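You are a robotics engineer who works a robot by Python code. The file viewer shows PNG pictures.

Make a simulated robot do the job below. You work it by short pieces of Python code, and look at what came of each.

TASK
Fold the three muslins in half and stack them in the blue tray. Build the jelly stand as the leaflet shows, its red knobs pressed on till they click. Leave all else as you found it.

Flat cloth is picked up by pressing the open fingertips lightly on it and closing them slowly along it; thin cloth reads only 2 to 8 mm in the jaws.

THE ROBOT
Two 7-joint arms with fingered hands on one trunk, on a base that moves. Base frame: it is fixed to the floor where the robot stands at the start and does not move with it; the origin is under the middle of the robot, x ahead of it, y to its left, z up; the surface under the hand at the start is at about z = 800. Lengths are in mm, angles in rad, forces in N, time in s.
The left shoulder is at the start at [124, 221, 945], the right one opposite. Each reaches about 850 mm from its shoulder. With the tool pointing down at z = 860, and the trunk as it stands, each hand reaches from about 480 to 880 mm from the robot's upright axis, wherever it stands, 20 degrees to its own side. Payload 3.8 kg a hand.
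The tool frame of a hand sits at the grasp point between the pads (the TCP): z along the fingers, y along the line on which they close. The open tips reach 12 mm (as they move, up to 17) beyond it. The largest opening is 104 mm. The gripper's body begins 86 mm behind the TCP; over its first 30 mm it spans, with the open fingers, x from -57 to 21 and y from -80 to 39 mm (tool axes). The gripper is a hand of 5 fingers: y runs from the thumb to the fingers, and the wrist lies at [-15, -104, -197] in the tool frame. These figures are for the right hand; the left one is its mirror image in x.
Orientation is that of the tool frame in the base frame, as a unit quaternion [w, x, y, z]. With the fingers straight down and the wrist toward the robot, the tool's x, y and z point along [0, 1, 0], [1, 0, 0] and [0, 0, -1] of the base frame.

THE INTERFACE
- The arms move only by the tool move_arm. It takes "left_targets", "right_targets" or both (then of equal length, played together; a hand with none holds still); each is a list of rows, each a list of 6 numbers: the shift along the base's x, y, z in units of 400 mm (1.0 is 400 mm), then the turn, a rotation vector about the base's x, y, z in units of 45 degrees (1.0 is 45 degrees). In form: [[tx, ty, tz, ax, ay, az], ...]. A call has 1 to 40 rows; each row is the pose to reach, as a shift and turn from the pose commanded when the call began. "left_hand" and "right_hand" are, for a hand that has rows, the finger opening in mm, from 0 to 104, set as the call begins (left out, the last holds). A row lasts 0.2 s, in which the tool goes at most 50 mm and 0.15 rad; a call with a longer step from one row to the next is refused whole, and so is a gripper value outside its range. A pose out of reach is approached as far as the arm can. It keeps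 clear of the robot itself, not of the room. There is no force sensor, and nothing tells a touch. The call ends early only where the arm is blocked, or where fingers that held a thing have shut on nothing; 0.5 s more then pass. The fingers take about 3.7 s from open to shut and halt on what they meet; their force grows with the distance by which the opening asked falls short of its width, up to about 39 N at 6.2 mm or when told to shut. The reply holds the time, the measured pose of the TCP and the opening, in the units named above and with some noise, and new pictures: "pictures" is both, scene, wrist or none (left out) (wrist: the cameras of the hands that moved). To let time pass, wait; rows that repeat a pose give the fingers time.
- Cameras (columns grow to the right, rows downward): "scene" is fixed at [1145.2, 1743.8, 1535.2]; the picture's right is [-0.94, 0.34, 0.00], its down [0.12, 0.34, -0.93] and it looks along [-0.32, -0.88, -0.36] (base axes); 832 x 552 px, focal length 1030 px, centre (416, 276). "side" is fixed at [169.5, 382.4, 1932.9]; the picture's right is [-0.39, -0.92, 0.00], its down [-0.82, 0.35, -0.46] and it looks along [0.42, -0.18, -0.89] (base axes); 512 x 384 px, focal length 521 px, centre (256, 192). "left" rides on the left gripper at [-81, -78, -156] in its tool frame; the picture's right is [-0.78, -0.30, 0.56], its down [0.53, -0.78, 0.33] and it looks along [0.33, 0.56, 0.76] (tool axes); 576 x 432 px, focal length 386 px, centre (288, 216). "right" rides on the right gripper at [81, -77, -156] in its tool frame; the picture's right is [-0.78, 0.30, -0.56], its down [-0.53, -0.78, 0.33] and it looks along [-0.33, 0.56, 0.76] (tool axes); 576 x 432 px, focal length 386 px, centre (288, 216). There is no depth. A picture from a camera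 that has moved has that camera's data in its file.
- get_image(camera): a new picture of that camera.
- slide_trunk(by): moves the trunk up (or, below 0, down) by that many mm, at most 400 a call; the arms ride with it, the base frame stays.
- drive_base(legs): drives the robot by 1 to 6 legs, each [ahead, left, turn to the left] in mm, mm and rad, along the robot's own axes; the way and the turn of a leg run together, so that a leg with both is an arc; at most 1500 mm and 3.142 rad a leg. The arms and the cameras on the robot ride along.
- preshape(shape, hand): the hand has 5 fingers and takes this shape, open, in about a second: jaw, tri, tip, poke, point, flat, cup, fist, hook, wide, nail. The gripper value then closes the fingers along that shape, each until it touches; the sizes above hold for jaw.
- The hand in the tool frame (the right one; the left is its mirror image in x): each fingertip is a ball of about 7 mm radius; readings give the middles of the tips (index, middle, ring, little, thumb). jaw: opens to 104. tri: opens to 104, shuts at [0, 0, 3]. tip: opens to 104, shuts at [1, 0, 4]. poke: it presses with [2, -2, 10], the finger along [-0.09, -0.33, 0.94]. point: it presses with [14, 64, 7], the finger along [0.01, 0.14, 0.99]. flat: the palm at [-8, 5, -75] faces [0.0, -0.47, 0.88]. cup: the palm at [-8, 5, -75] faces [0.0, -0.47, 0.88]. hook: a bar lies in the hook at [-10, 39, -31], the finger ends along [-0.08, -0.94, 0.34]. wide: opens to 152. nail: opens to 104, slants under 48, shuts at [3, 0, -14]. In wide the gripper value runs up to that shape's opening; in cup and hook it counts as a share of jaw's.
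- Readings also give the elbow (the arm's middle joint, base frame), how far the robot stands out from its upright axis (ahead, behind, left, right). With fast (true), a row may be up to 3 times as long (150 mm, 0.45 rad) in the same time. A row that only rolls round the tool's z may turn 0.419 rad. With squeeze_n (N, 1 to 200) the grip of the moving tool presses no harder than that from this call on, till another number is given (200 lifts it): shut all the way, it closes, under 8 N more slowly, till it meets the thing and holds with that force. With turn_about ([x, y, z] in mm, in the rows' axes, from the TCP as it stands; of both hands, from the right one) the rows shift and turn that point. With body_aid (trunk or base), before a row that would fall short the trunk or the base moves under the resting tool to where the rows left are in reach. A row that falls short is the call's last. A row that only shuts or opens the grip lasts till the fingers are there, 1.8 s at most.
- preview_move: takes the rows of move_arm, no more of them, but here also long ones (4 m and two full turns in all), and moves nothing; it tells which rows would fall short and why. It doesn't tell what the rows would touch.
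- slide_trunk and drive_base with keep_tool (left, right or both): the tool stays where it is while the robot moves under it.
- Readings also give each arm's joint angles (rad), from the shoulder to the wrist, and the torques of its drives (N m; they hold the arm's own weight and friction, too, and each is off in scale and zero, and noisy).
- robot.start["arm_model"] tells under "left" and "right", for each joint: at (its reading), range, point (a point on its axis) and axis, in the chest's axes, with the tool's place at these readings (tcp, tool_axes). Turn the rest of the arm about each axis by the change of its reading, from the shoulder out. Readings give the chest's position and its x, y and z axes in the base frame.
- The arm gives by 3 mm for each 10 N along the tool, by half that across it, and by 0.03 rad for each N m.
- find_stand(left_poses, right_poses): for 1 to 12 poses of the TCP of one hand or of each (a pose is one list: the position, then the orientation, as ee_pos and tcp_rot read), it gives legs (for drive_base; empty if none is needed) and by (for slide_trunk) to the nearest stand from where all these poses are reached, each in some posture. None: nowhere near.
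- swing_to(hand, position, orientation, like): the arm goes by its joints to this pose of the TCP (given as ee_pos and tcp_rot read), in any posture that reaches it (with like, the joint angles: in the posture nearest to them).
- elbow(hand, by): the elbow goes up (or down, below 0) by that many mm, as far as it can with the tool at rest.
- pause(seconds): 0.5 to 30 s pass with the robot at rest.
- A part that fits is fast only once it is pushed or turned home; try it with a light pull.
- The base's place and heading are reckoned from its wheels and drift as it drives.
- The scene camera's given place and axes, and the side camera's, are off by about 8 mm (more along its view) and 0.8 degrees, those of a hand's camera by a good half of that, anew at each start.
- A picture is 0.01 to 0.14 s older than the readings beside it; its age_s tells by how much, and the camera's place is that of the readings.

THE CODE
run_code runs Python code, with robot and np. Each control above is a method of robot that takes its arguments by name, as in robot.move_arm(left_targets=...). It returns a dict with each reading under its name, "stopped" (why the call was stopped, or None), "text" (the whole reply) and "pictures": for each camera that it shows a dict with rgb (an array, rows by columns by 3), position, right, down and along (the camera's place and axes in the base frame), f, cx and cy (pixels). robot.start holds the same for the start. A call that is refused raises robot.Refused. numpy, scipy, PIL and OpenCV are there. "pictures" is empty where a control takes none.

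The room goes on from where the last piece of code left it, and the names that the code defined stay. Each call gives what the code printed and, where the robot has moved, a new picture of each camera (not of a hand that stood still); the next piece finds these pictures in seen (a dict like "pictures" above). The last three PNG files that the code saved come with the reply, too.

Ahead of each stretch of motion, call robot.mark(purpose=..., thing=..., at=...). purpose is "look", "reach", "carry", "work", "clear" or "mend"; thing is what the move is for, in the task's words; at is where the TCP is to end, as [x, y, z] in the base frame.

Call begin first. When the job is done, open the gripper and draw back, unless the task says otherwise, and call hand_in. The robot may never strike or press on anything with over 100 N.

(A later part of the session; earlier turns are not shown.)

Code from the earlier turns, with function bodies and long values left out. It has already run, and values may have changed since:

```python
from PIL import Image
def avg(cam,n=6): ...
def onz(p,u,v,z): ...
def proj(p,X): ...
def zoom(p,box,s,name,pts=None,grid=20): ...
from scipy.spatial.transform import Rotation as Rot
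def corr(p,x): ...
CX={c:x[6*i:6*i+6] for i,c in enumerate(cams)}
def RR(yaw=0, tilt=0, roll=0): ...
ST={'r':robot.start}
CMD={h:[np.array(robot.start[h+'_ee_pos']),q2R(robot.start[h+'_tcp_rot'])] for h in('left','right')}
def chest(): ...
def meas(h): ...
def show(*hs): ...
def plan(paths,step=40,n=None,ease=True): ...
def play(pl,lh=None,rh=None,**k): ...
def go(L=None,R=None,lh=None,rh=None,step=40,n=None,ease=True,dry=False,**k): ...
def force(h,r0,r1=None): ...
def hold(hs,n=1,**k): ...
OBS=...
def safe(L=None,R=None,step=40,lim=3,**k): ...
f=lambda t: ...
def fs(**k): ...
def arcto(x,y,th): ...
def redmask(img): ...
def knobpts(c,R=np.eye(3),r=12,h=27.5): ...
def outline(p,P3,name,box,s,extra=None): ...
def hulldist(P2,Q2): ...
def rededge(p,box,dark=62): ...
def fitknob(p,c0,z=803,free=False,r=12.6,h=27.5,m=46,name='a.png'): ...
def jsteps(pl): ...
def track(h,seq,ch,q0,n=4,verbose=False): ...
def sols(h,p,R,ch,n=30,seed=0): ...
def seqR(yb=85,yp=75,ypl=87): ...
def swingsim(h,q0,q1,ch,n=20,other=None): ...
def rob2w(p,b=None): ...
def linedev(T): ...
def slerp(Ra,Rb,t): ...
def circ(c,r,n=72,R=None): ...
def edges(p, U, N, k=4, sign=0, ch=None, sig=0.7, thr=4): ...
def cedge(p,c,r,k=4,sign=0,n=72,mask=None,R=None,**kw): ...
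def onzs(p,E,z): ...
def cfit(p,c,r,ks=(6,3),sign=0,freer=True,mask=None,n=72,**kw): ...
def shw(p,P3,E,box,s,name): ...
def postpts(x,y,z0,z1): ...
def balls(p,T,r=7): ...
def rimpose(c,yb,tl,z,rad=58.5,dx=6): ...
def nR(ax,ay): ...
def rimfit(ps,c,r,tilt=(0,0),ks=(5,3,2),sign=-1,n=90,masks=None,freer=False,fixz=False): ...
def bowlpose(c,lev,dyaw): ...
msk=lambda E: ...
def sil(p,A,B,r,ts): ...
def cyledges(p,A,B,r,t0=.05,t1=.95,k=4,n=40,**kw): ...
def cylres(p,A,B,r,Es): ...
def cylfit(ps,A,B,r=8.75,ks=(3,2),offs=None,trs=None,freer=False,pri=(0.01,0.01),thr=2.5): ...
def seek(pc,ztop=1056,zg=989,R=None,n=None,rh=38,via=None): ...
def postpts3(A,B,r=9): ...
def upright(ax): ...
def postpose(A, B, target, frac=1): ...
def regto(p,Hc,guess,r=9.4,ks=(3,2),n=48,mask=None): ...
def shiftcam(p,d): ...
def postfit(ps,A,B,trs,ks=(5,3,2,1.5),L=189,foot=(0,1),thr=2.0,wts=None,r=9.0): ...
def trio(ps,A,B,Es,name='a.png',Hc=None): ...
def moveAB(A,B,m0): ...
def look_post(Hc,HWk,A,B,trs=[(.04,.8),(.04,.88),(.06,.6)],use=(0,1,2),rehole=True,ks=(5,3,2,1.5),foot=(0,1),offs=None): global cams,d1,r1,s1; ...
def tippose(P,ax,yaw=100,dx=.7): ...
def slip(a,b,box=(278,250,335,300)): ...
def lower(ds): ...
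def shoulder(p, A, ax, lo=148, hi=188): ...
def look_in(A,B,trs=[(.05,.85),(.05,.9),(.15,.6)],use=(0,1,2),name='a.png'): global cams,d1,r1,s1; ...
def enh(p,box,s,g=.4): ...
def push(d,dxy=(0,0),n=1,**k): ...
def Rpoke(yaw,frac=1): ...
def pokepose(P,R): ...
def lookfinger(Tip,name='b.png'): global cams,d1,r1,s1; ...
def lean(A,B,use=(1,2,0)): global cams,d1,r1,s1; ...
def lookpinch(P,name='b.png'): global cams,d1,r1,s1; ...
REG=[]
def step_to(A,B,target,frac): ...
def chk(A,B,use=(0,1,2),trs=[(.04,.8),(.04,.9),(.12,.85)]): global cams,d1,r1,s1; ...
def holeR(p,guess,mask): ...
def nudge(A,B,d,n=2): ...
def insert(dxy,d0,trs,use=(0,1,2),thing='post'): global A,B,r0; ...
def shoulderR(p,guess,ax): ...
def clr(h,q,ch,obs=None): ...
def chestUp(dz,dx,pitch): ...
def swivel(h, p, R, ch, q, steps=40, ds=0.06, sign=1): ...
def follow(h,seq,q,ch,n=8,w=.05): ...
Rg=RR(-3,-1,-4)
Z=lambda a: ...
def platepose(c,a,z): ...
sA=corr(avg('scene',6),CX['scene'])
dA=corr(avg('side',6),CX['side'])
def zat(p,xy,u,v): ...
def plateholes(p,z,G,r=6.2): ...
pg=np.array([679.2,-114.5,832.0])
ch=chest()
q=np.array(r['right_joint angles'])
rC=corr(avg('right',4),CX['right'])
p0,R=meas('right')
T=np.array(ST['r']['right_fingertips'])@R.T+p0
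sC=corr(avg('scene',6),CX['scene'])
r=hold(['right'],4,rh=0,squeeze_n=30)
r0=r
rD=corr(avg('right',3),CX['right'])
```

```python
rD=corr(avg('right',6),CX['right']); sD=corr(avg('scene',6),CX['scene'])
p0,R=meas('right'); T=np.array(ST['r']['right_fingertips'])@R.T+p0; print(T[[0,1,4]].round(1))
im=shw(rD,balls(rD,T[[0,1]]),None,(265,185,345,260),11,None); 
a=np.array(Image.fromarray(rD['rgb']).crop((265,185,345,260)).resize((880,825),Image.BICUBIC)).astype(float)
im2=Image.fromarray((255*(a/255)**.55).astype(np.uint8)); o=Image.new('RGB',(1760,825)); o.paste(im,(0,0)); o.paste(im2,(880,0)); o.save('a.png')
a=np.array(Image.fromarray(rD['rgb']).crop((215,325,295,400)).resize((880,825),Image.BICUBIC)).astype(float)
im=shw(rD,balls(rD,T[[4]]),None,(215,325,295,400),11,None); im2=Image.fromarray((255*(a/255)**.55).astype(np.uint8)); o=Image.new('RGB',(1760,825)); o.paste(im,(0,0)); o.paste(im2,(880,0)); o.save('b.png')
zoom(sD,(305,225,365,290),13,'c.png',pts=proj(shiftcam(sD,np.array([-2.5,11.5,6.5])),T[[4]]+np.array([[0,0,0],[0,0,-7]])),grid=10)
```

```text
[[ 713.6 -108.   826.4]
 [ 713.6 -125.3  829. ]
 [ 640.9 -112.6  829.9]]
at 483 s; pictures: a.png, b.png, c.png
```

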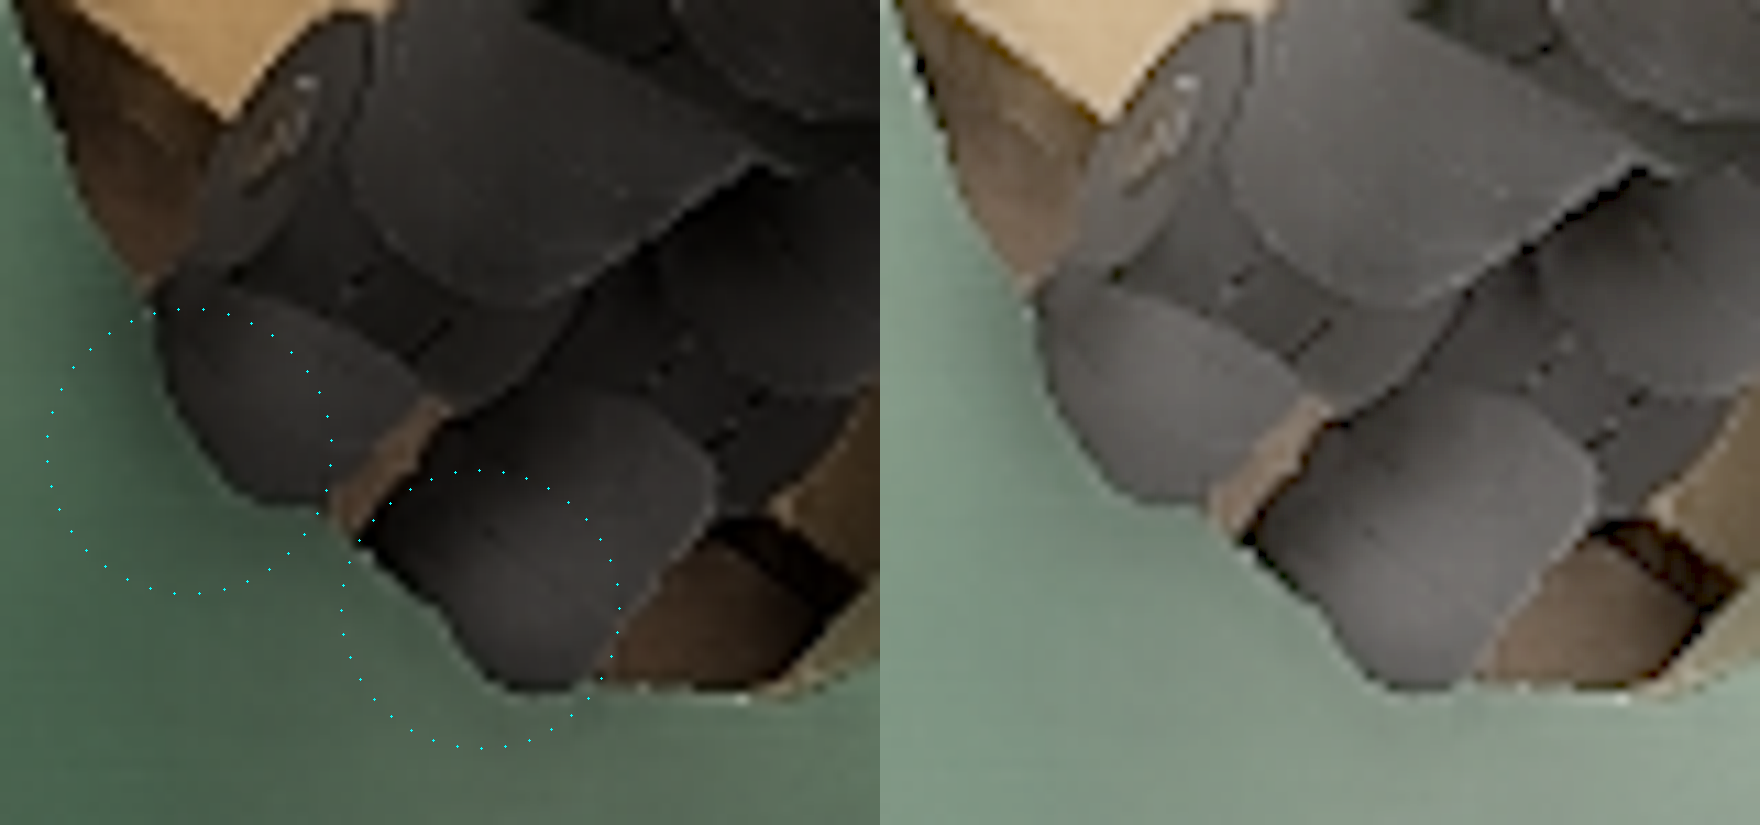

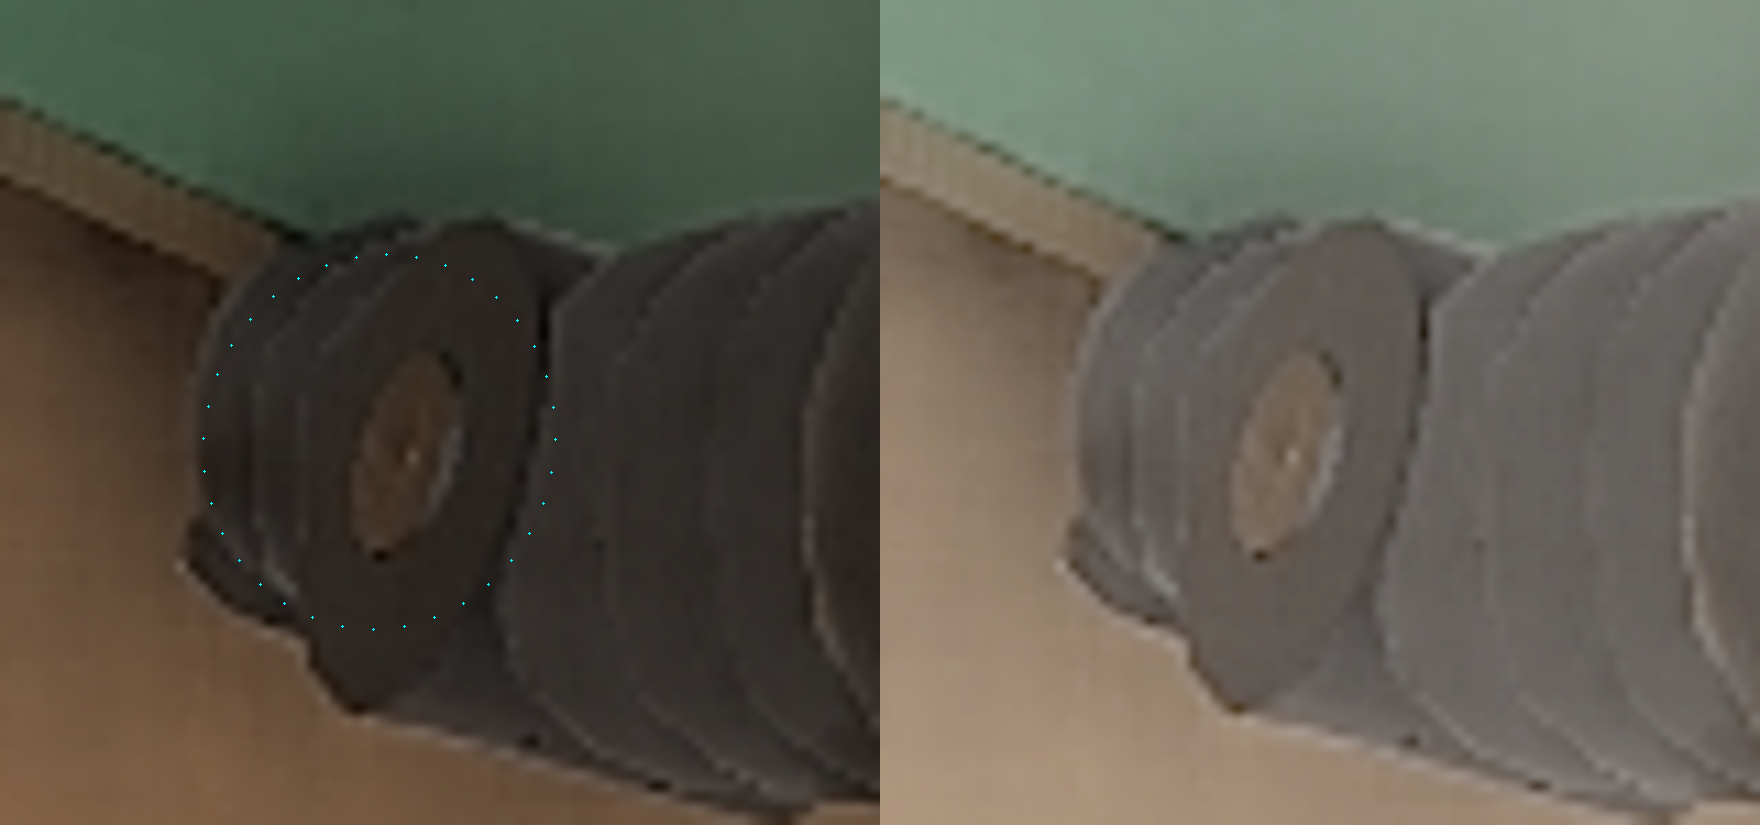

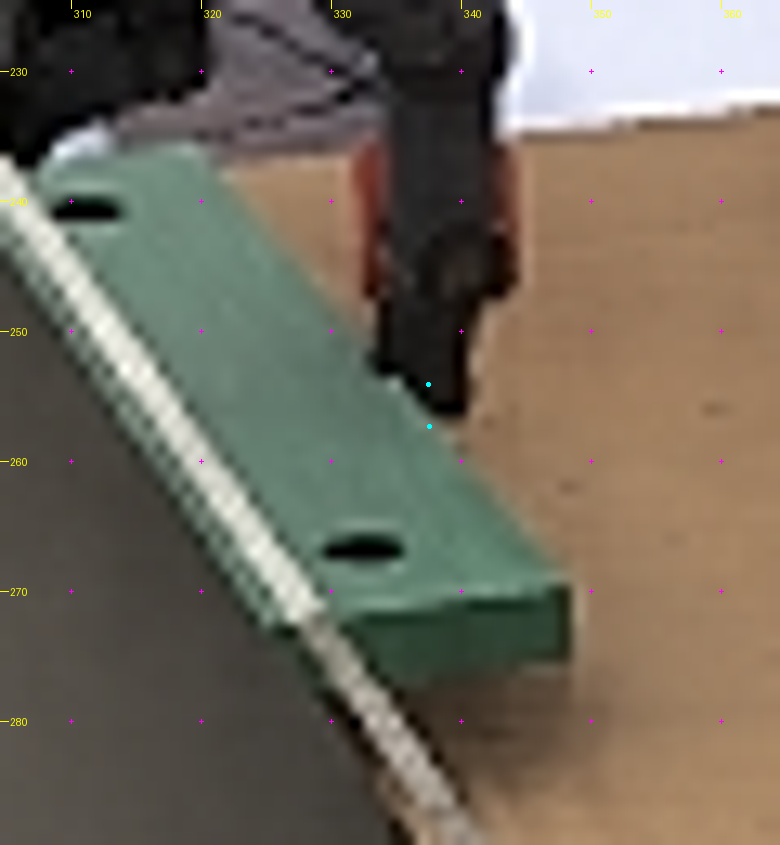

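```python
robot.mark(purpose='carry',thing='green plate',at=[412,-209,1016])
r=go(R=[(pg+[0,0,45],Rg)],n=4); show('right'); print(force('right',r0),r['right_fingertips'])
rE=corr(avg('right',4),CX['right']); sE=corr(avg('scene',5),CX['scene'])
o=Image.new('RGB',(1152,432)); o.paste(Image.fromarray(rD['rgb']),(0,0)); o.paste(Image.fromarray(rE['rgb']),(576,0)); o.save('a.png')
zoom(sE,(240,195,370,290),8,'c.png',grid=10)
```

```text
right [ 679.3 -115.1  877.1] ypr [-3.  -1.3 -3.7] gap 50.6 dev [ 0.1 -0.6  0.1] q [2.215, 0.599, -2.096, 1.628, 1.276, -1.028, 1.189] tq [17.03, -0.63, 8.97, -3.06, -0.88, 0.25, -0.23] elbow [357.9, -342.0, 1160.7]
base [39.7, 20.1, 0.001] chest [78.3, 21.3, 1081.2] t 484.4
[-1.1 -0.6 -3.1] [[8.1, 33.9, 4.8], [-9.3, 34.8, 3.3], [-25.4, -4.9, -65.4], [-36.8, -5.5, -71.2], [-0.2, -38.5, 3.1]]
at 484 s; pictures: scene, right, side, a.png, c.png
```

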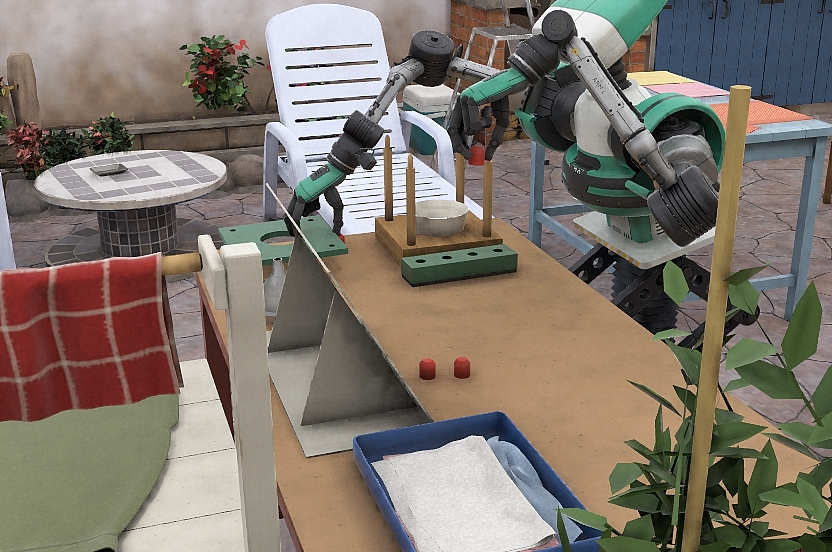

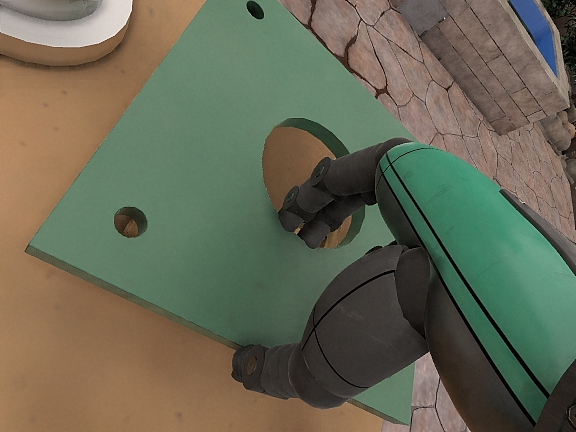

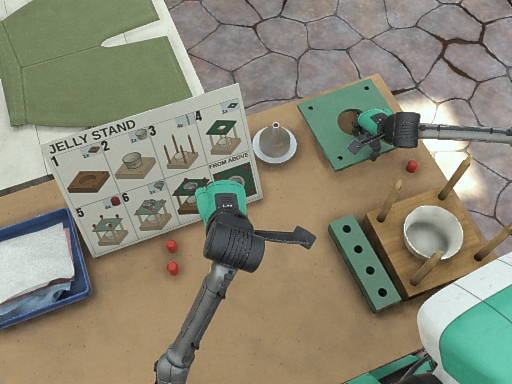

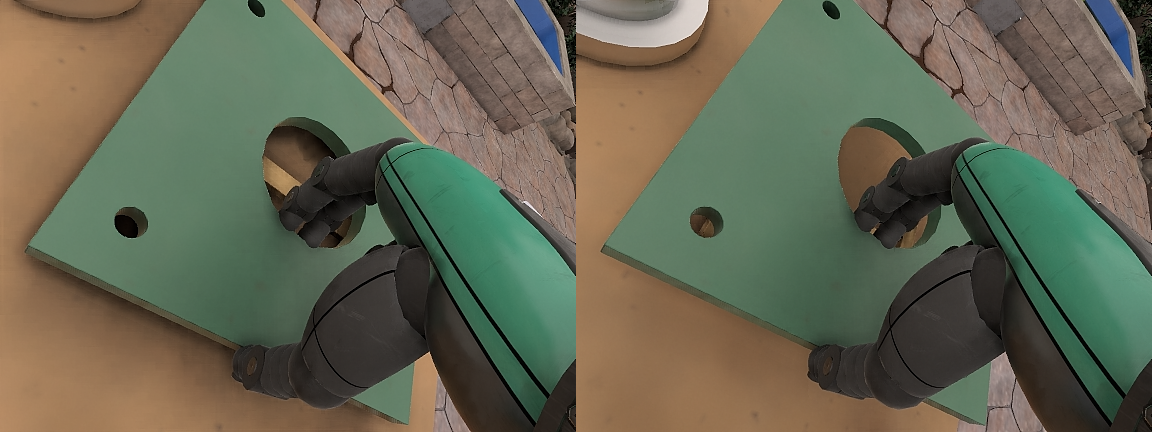

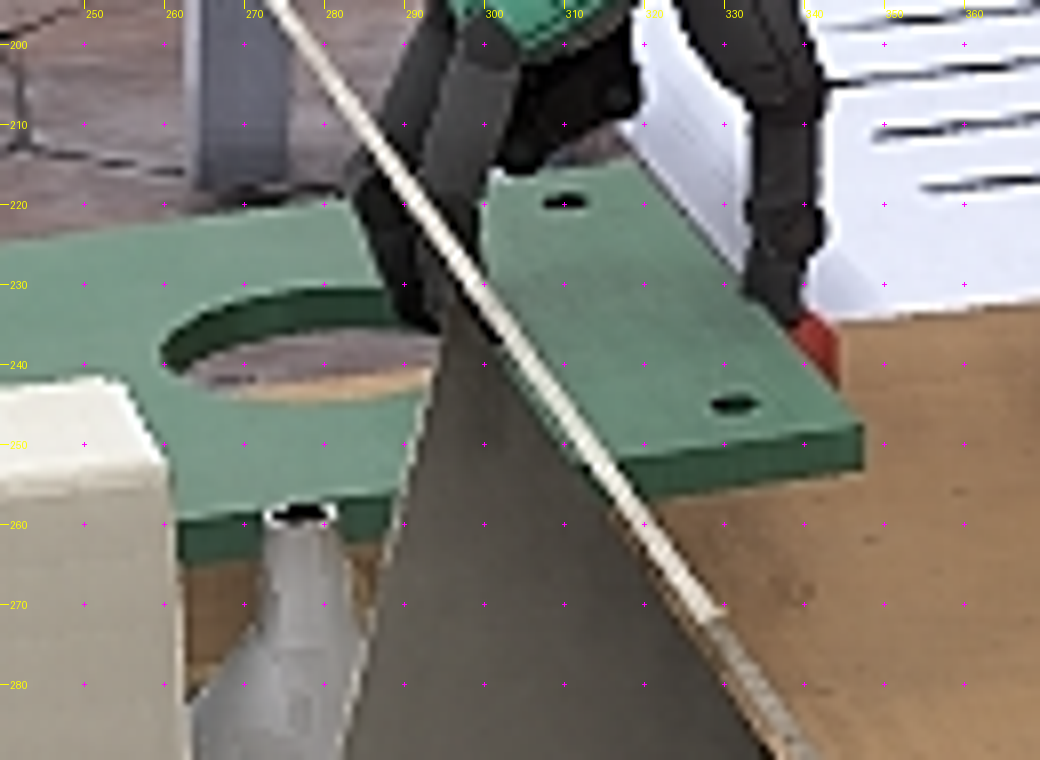

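```python
from scipy.optimize import least_squares
# plate model: top face z=0, centre origin; fit pose in the right camera from holes, centre hole and edges
PH=np.array([[80,80,0],[80,-80,0],[-80,80,0],[-80,-80,0]],float)
def platefit(ps,c,Rw,specs,ks=(4,2.5,1.5),pri=1,half=104.3):
    # specs: per camera list of ('h',i) / ('c',mask) / ('e',a,b)
    x=np.zeros(6)
    def pose(x): return c+x[:3],Rot.from_rotvec(x[3:]).as_matrix()@Rw
    def model(s):
        if s[0]=='h': return circ(PH[s[1]],6.35,32),True
        if s[0]=='c': return circ([0,0,0],40.5,72),True
        return np.linspace(s[1],s[2],25),False
    def UN(p,s,x):
        M,cl=model(s); c_,R_=pose(x); U=proj(p,M@R_.T+c_)
        T=(np.roll(U,-1,0)-np.roll(U,1,0)) if cl else np.gradient(U,axis=0); N=np.c_[T[:,1],-T[:,0]]; N/=np.linalg.norm(N,axis=1)[:,None]; return U,N
    for k in ks:
        D=[]
        for p,sp in zip(ps,specs):
            for s in sp:
                U,N=UN(p,s,x); E,ok=edges(p,U,N,k if p['f']<400 else .6*k+.5,0,thr=2.0); ok&=(U[:,0]>3)&(U[:,1]>2)&(U[:,0]<p['rgb'].shape[1]-3)&(U[:,1]<p['rgb'].shape[0]-3)
                if callable(s[-1]): ok&=s[-1](U)
                D.append((p,s,E,ok))
        def f(y):
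            out=[]
            for p,s,E,ok in D:
                U,N=UN(p,s,y); out.append(((E-U)*N).sum(1)[ok])
            return np.concatenate(out+[y*np.array([.03,.03,.03,2,2,2])*pri])
        s_=least_squares(f,x,loss='cauchy',f_scale=.35,x_scale=[1,1,1,.01,.01,.01]); x=s_.x
    c_,R_=pose(x); return c_,R_,round(float(np.median(np.abs(s_.fun))),2),[(p,E[ok]) for p,s,E,ok in D]
hf=104.3
spR=[('h',0),('h',2),('c',lambda U:(U[:,1]<145)|(U[:,0]<272)),('e',[-hf,95,0],[-hf,15,0]),('e',[-95,hf,0],[40,hf,0]),('e',[-hf,-75,0],[-hf,-98,0]),('e',[-100,-hf,0],[-70,-hf,0]),('e',[hf,60,0],[hf,-50,0])]
res={}
for nm,p,zz in (('rest',rD,835),('lift',rE,879.5)):
    c_,R_,e,D=platefit([p],np.array([750.3,-119,zz]),Z(.3),[spR]); res[nm]=(c_,R_); print(nm,c_.round(1),Rot.from_matrix(R_).as_euler('xyz',degrees=True).round(2),e)
zoom(rE,(0,0,576,432),2,'a.png',pts=np.vstack([E for p,E in D]),grid=0)
```

```text
rest [ 749.6 -118.6  834.8] [0.97 0.46 0.08] 0.16
lift [ 750.2 -119.7  877.8] [ 0.58  0.79 -0.12] 0.2
at 484 s; pictures: a.png
```

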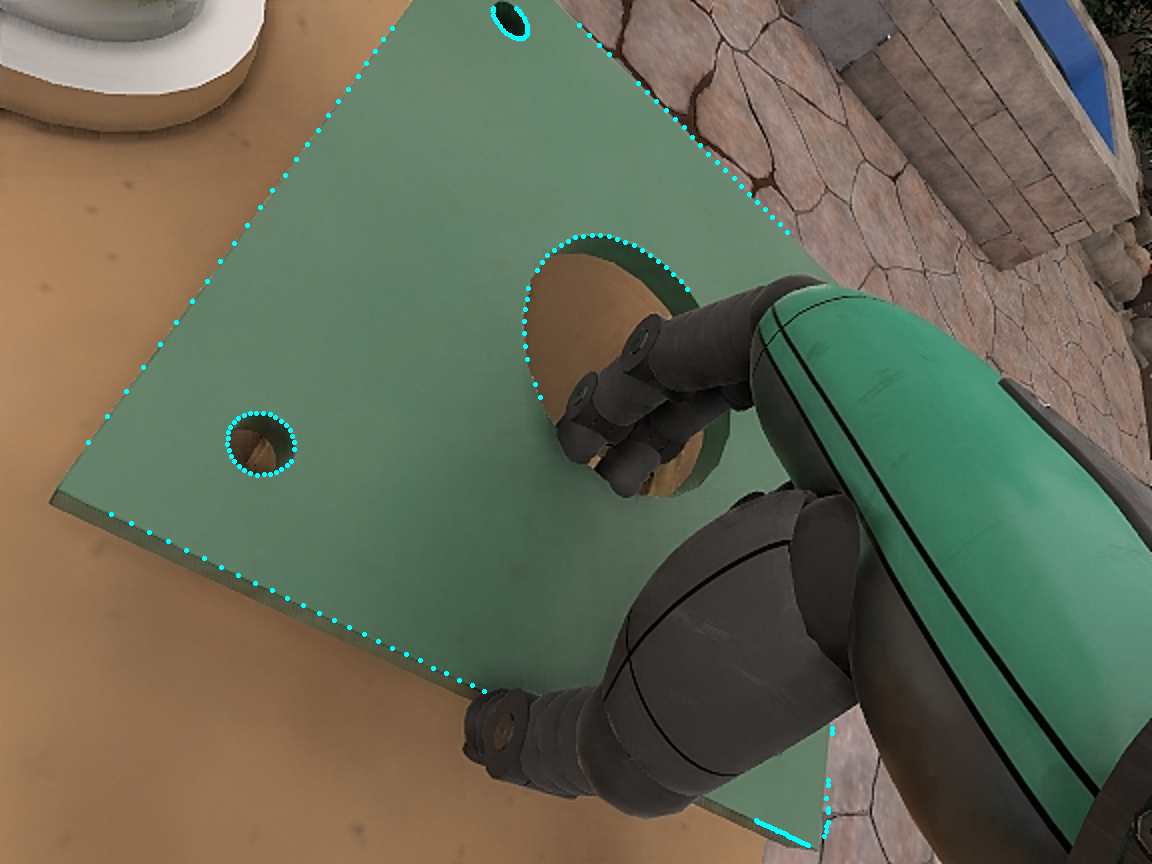

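```python
pm,Rm=meas('right'); c_,R_=res['lift']; cT=Rm.T@(c_-pm); RT=Rm.T@R_; print(cT.round(1))
Rg2=RR(-3,-.5,-4)
def platepose(c,a,z):
    R=Z(a)@Rg2; p=np.r_[c[:2],0]-R@cT; p[2]=z; return (p,R)
SC=np.array([418.7,-138.5,0])
Rw=[platepose(c_,0,985),platepose(c_+[-30,0,0],10,1075),platepose((c_+SC)/2+[-10,0,0],52,1086),platepose(SC+[15,0,0],83,1078),platepose(SC,87.2,1061)]
pl_,Rl=CMD['left']; pL=np.array([545,200,1175.])
Lw=[(pl_+(pL-pl_)*t,slerp(Rl,RR(-38,5,6),t)) for t in (.15,.4,.7,.9,1)]
pl=plan({'left':Lw,'right':Rw},35)
tips=np.array(OBS['posts'][0])[11::12]+[0,0,3]
for p,R in pl['right']:
    L_=(tips-(p+R@cT))@(R@RT); inside=(np.abs(L_[:,:2]).max(1)-104.5)
    if inside.min()<40: print(p.round(),inside.round(),(-12-L_[:,2]).round())
ok=safe(Lw,Rw,35); print(ok,len(pl['right']))
```

```text
[-0.9 71.  -2.2]
[ 614. -144. 1081.] [105.  34. 250. 178.] [37. 38. 38. 38.]
[ 596. -153. 1083.] [ 86.  27. 222. 136.] [39. 40. 39. 40.]
[ 577. -162. 1085.] [ 65.  26. 191. 126.] [40. 41. 41. 41.]
[ 557. -171. 1086.] [ 44.  18. 158. 131.] [41. 42. 42. 42.]
[ 536. -179. 1086.] [ 24.   3. 125. 129.] [42. 42. 42. 43.]
[ 516. -186. 1086.] [  6. -18.  93. 118.] [42. 42. 42. 42.]
[ 494. -192. 1085.] [-10. -45.  62.  99.] [41. 41. 42. 42.]
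[ 471. -198. 1084.] [-23. -35.  33.  74.] [40. 40. 41. 41.]
[ 448. -204. 1082.] [-30. -22.   8.  43.] [38. 38. 39. 39.]
[ 428. -207. 1080.] [-32. -17. -10.  11.] [35. 35. 36. 36.]
[ 416. -209. 1072.] [-27. -19. -20. -13.] [27. 27. 28. 28.]
[ 411. -209. 1061.] [-22. -22. -24. -24.] [16. 16. 17. 17.]
clear {('right', 'posts'): (43, 'j6', 0)} ikerr {'left': np.float64(0.0), 'right': np.float64(0.0)} {'left': array([ 2.04,  0.92, -0.97,  1.76,  1.63, -1.62,  0.21]), 'right': array([ 2.17,  1.46, -1.34,  2.11,  2.3 , -1.51, -0.67])}
True 20
at 484 s; pictures: scene, side
```

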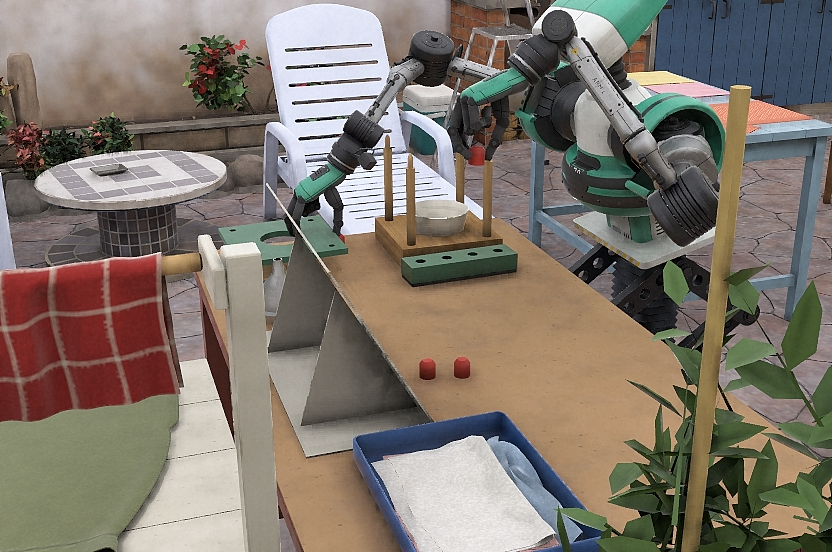

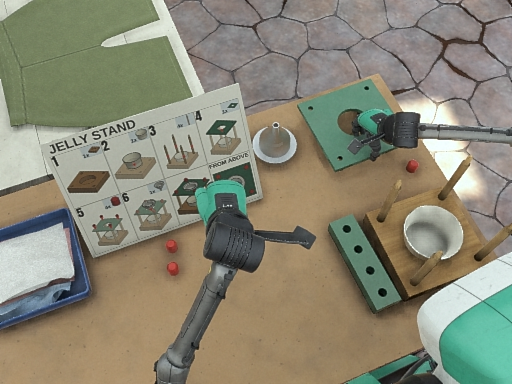

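```python
robot.mark(purpose='carry',thing='green plate',at=[411,-209,1061])
r=play(pl); show('left','right')
rF=corr(avg('right',5),CX['right']); sF=corr(avg('scene',6),CX['scene']); dF=corr(avg('side',6),CX['side']); lF=corr(avg('left',5),CX['left'])
zoom(sF,(365,95,525,255),6,'a.png',grid=10)
zoom(dF,(362,130,512,300),6,'b.png',grid=10)
```

```text
left [ 544.7  200.3 1175.2] ypr [-37.5   5.    6.1] gap 16.2 dev [-0.3  0.3  0.2] q [1.826, 0.78, -0.656, 1.768, 1.452, -1.805, 0.211] tq [11.08, -0.19, 8.99, -0.4, -0.27, 0.43, 0.07] elbow [334.1, 436.0, 1102.0]
right [ 410.6 -209.7 1061.4] ypr [84.1 -0.6 -4.2] gap 50.6 dev [-0.2 -0.6  0.4] q [2.414, 1.466, -1.597, 2.114, 2.314, -1.491, -0.681] tq [7.6, -4.53, 6.95, -2.44, 0.73, 1.01, -0.13] elbow [167.9, -487.1, 1107.2]
base [39.7, 20.1, 0.001] chest [78.0, 21.4, 1081.9] t 489.4
at 489 s; pictures: scene, right, left, side, a.png, b.png
```

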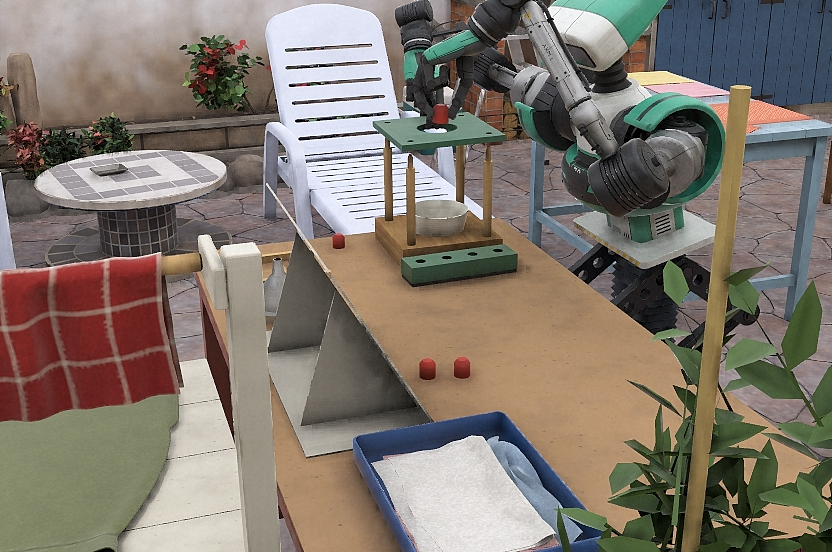

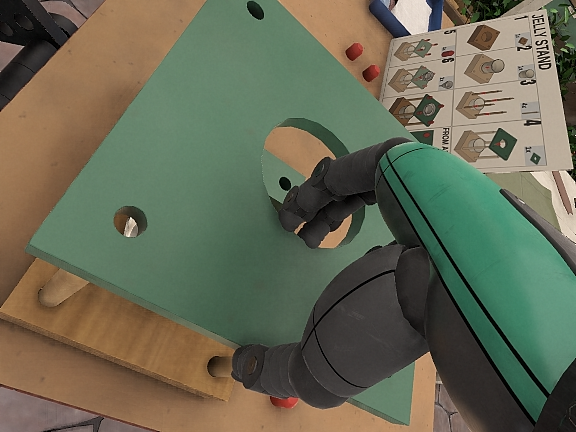

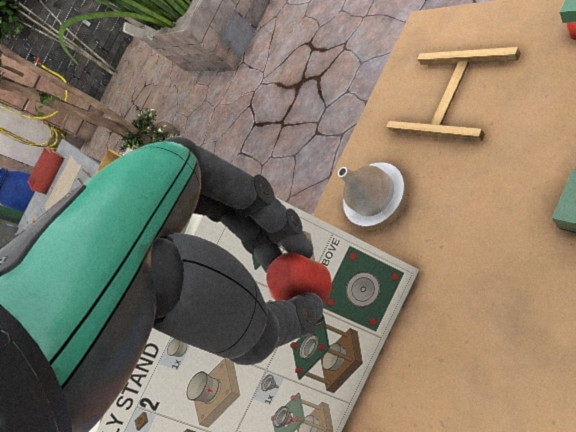

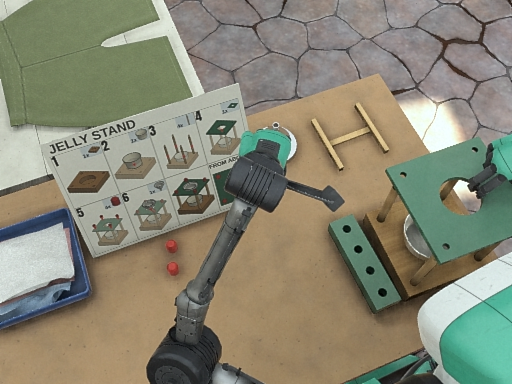

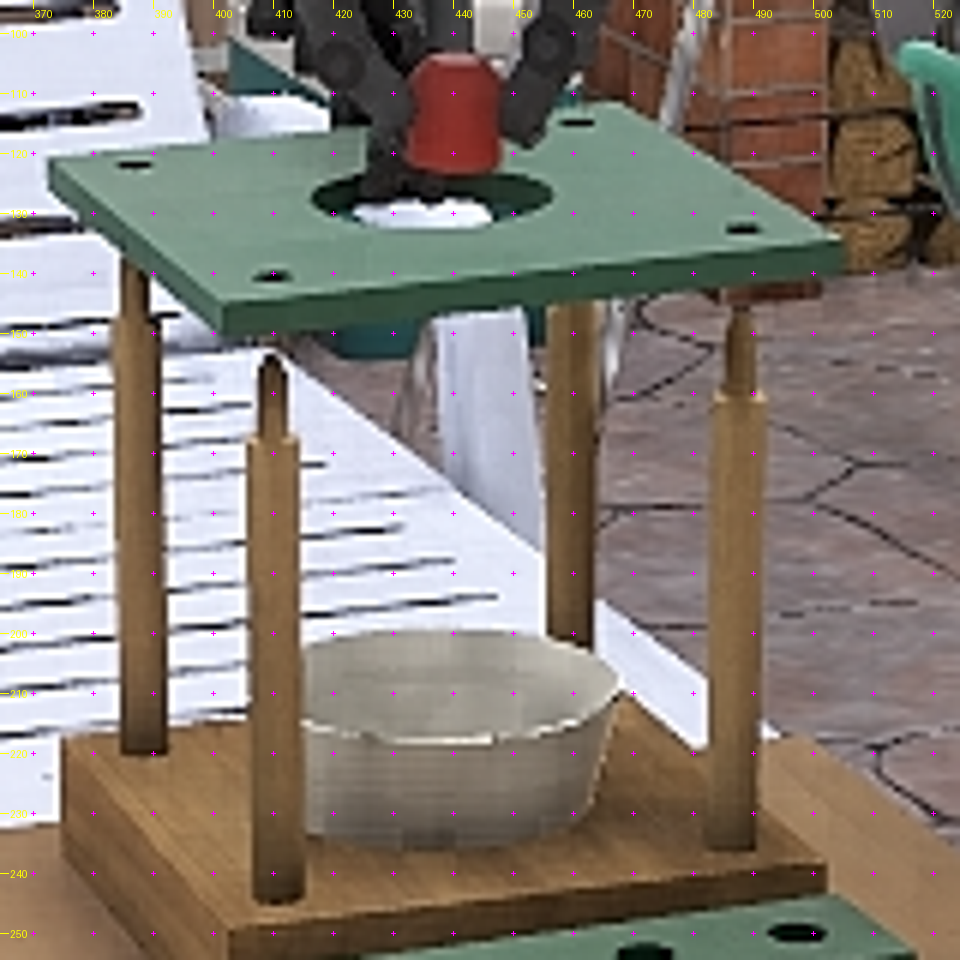

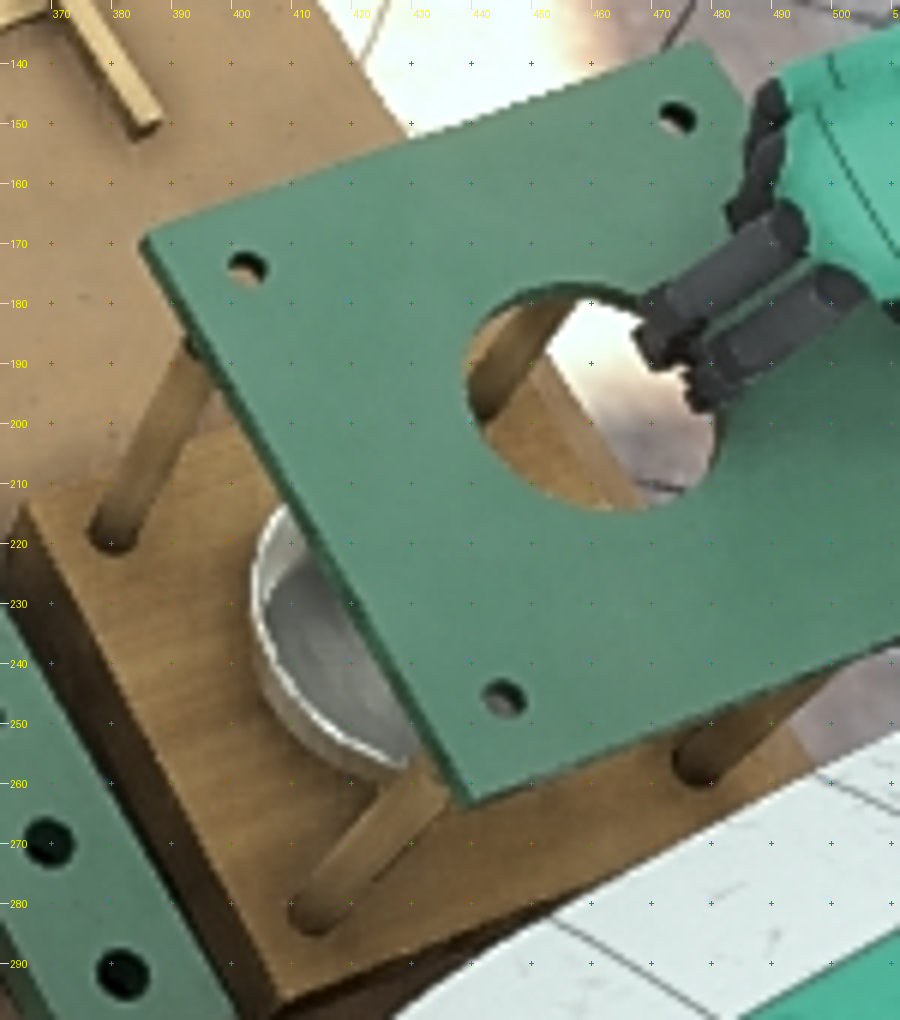

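```python
# posts in the fixed cameras' frame
PT={}
for k,trs in ((0,[(.1,.95),(.1,.9)]),(1,[(.1,.95),(.1,.9)]),(2,[(.1,.9),(.1,.9)]),(3,[(.3,.9),(.1,.8)])):
    c0=(REG[k][0]+REG[k][1])/2
    cs=[shiftcam(sA,c0-REG[k][0]),shiftcam(dA,c0-REG[k][1])]
    xx,res_,Es=cylfit(cs,c0,c0+[0,0,155],r=9.05,ks=(3,2,1.5),trs=trs)
    a=np.r_[xx[:2],844];b=np.r_[xx[2:4],999]; PT[k]=b+(b-a)/155*22; print(k,(a-c0).round(1),(b-c0).round(1),PT[k].round(1),res_)
spS=[('h',0),('h',1),('h',2),('h',3),('e',[hf,100,0],[hf,-100,0]),('e',[100,-hf,0],[-100,-hf,0]),('e',[100,hf,0],[-100,hf,0]),('e',[-hf,-100,0],[-hf,-30,0]),('c',lambda U:(U[:,1]>127.5)|(U[:,0]<424))]
spD=[('h',0),('h',1),('h',3),('e',[hf,100,0],[hf,-100,0]),('e',[100,-hf,0],[-100,-hf,0]),('e',[100,hf,0],[-40,hf,0]),('c',lambda U:(U[:,0]<464)|(U[:,1]>203))]
cW,RW,e,D=platefit([sF,dF],np.array([422.5,-149,1055.]),Z(87.2),[spS,spD]); print(cW.round(1),Rot.from_matrix(RW@Z(-87.2)).as_euler('xyz',degrees=True).round(2),e)
idx={0:1,1:3,2:0,3:2}
for k in range(4): print(k,((RW@(PH[idx[k]]+[0,0,-12])+cW)-PT[k]).round(1))
zoom(sF,(365,95,525,175),8,'a.png',pts=np.vstack([E for p,E in D if p is sF]),grid=0)
zoom(dF,(375,130,512,270),6,'b.png',pts=np.vstack([E for p,E in D if p is dF]),grid=0)
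pm,Rm=meas('right'); c_,R_,e,D=platefit([rF],pm+Rm@cT,Rm@RT,[spR]); print('right cam',c_.round(1),Rot.from_matrix(R_@Z(-87.2)).as_euler('xyz',degrees=True).round(2),(Rm.T@(c_-pm)).round(1))
```

```text
0 [-0.2  0.2  0. ] [  0.8   1.1 155. ] [ 507.1  -71.3 1021. ] 0.09
1 [0.1 0.  0. ] [  0.3  -0.8 155. ] [ 498.8 -233.6 1021. ] 0.1
2 [-0.3 -0.8  0. ] [  0.2   0.2 155. ] [ 346.9  -64.1 1021. ] 0.15
3 [ 0.4 -0.9  0. ] [  0.6  -4.5 155. ] [ 339.5 -229.3 1021. ] 0.13
[ 423.1 -147.6 1055.2] [-0.35  0.91  0.38] 0.16
0 [-0.9  0.2 20.5]
1 [ 0.7  2.7 21.6]
2 [-0.5 -0.3 22.9]
3 [ 0.1  5.2 24. ]
right cam [ 418.3 -138.9 1061.8] [ 0.13  0.13 -0.36] [-0.5 71.2 -1.1]
at 489 s; pictures: a.png, b.png
```

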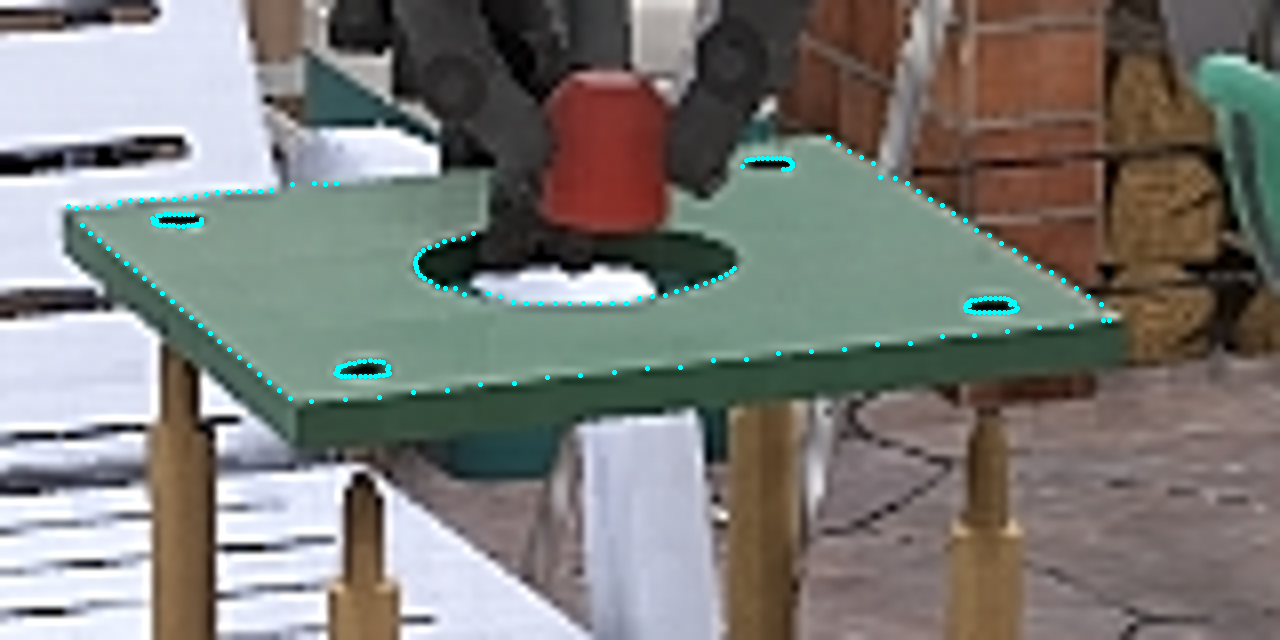

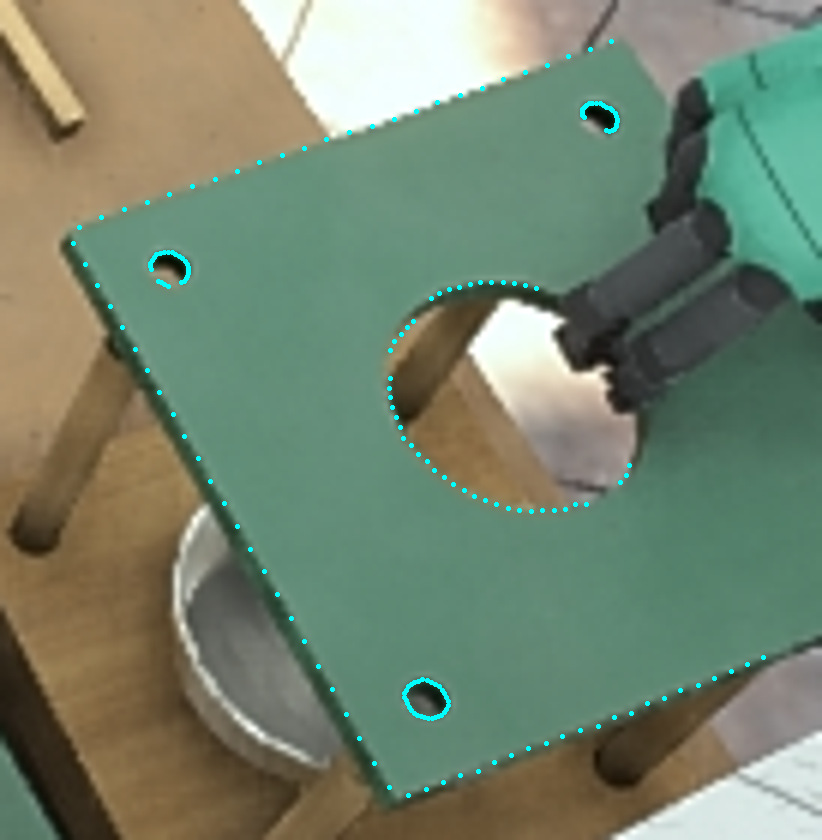

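```python
robot.mark(purpose='carry',thing='green plate',at=[411,-210,1017])
r0=ST['r']; p0,Rc=CMD['right']; Rn=Rot.from_euler('xyz',[.2,-.55,-.1],degrees=True).as_matrix()@Rc
p1=p0+[.3,-.7,0]
r=play({'right':[(p1-[0,0,d],Rn) for d in (5,12,18,23,28)]}); dv=meas('right')[0]-CMD['right'][0]; print(r['stopped'],meas('right')[0],dv.round(1),r['right_finger_gap'],force('right',r0))
rF=corr(avg('right',4),CX['right']); sF=corr(avg('scene',5),CX['scene'])
pm,Rm=meas('right'); c_,R_,e,D=platefit([rF],pm+Rm@cT,Rm@RT,[spR]); print('right cam',c_.round(1),Rot.from_matrix(R_@Z(-87.2)).as_euler('xyz',degrees=True).round(2),(Rm.T@(c_-pm)).round(1))
zoom(sF,(365,105,525,195),8,'a.png',grid=0)
```

```text
None [ 411.5 -210.5 1033.8] [ 0.4 -0.7  0.8] 50.6 [-0.2  0.2  0.8]
right cam [ 419.4 -139.9 1034.4] [ 0.24 -0.27 -0.45] [-0.7 71.  -1. ]
at 491 s; pictures: scene, right, side, a.png
```

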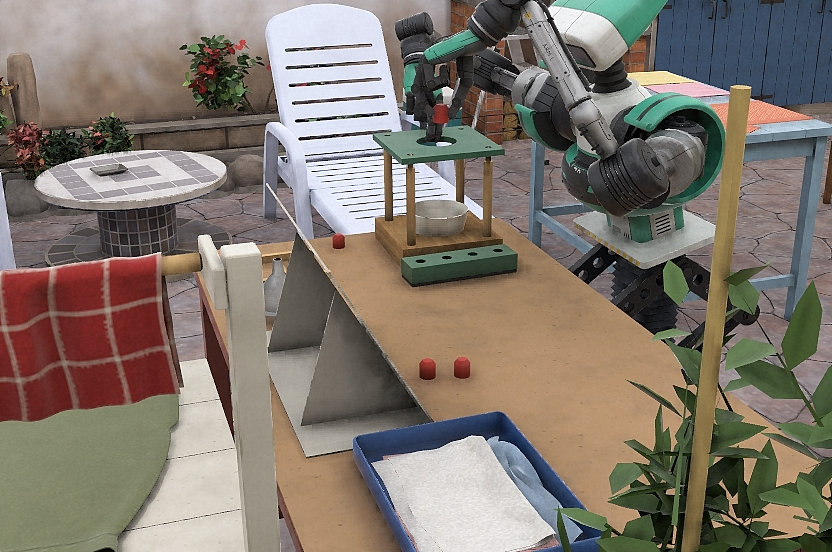

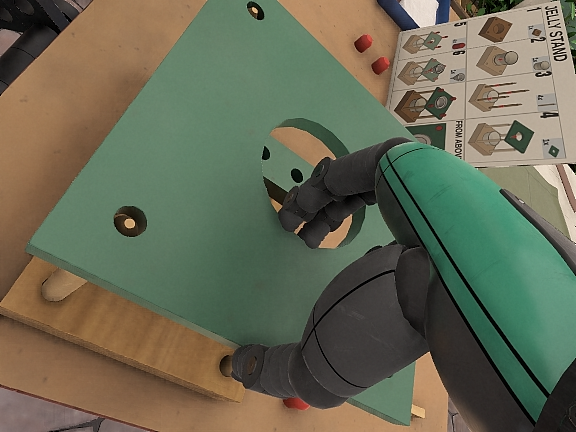

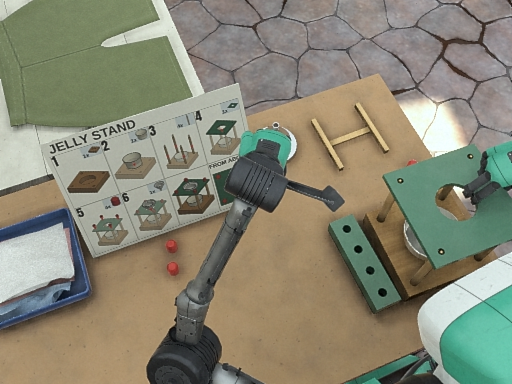

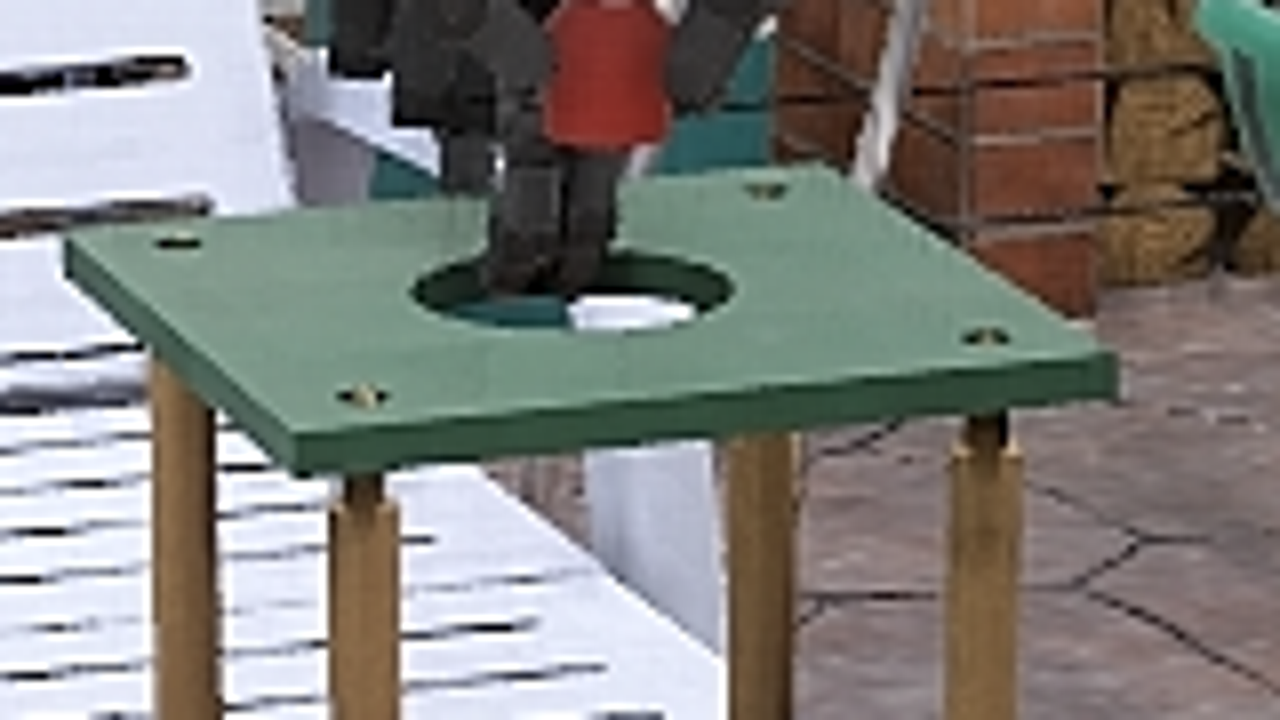

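```python
p0,Rc=CMD['right']
r=play({'right':[(p0+[.2,-.3,-d],Rc) for d in (6,12,16,18.5)]}); dv=meas('right')[0]-CMD['right'][0]; print(r['stopped'],meas('right')[0],dv.round(1),r['right_finger_gap'],force('right',r0))
rF=corr(avg('right',4),CX['right']); sF=corr(avg('scene',5),CX['scene']); dF=corr(avg('side',5),CX['side'])
pm,Rm=meas('right'); c_,R_,e,D=platefit([rF],pm+Rm@cT,Rm@RT,[spR]); print('right cam',c_.round(1),Rot.from_matrix(R_@Z(-87.2)).as_euler('xyz',degrees=True).round(2),(Rm.T@(c_-pm)).round(1))
spS2=[s for s in spS if s[0]=='e']+[('c',lambda U:(U[:,1]>152)|(U[:,0]<424)|(U[:,0]>445))]; spD2=[s for s in spD if s[0]=='e']+[('c',lambda U:(U[:,0]<455)|(U[:,1]>210))]
cW,RW,e,D=platefit([sF,dF],np.array([423.2,-149,1012.]),Z(87.2),[spS2,spD2]); print(cW.round(1),Rot.from_matrix(RW@Z(-87.2)).as_euler('xyz',degrees=True).round(2),e)
zoom(sF,(365,115,525,205),8,'a.png',grid=0)
```

```text
None [ 411.4 -210.1 1017.6] [ 0.1 -0.   3.1] 50.4 [-0.2 -0.2  7.1]
right cam [ 419.  -139.6 1019.2] [ 0.28 -0.69 -0.44] [-0.4 70.9 -1.8]
[ 423.1 -148.1 1012.1] [-0.2  -0.04  0.27] 0.14
at 492 s; pictures: scene, right, side, a.png
```

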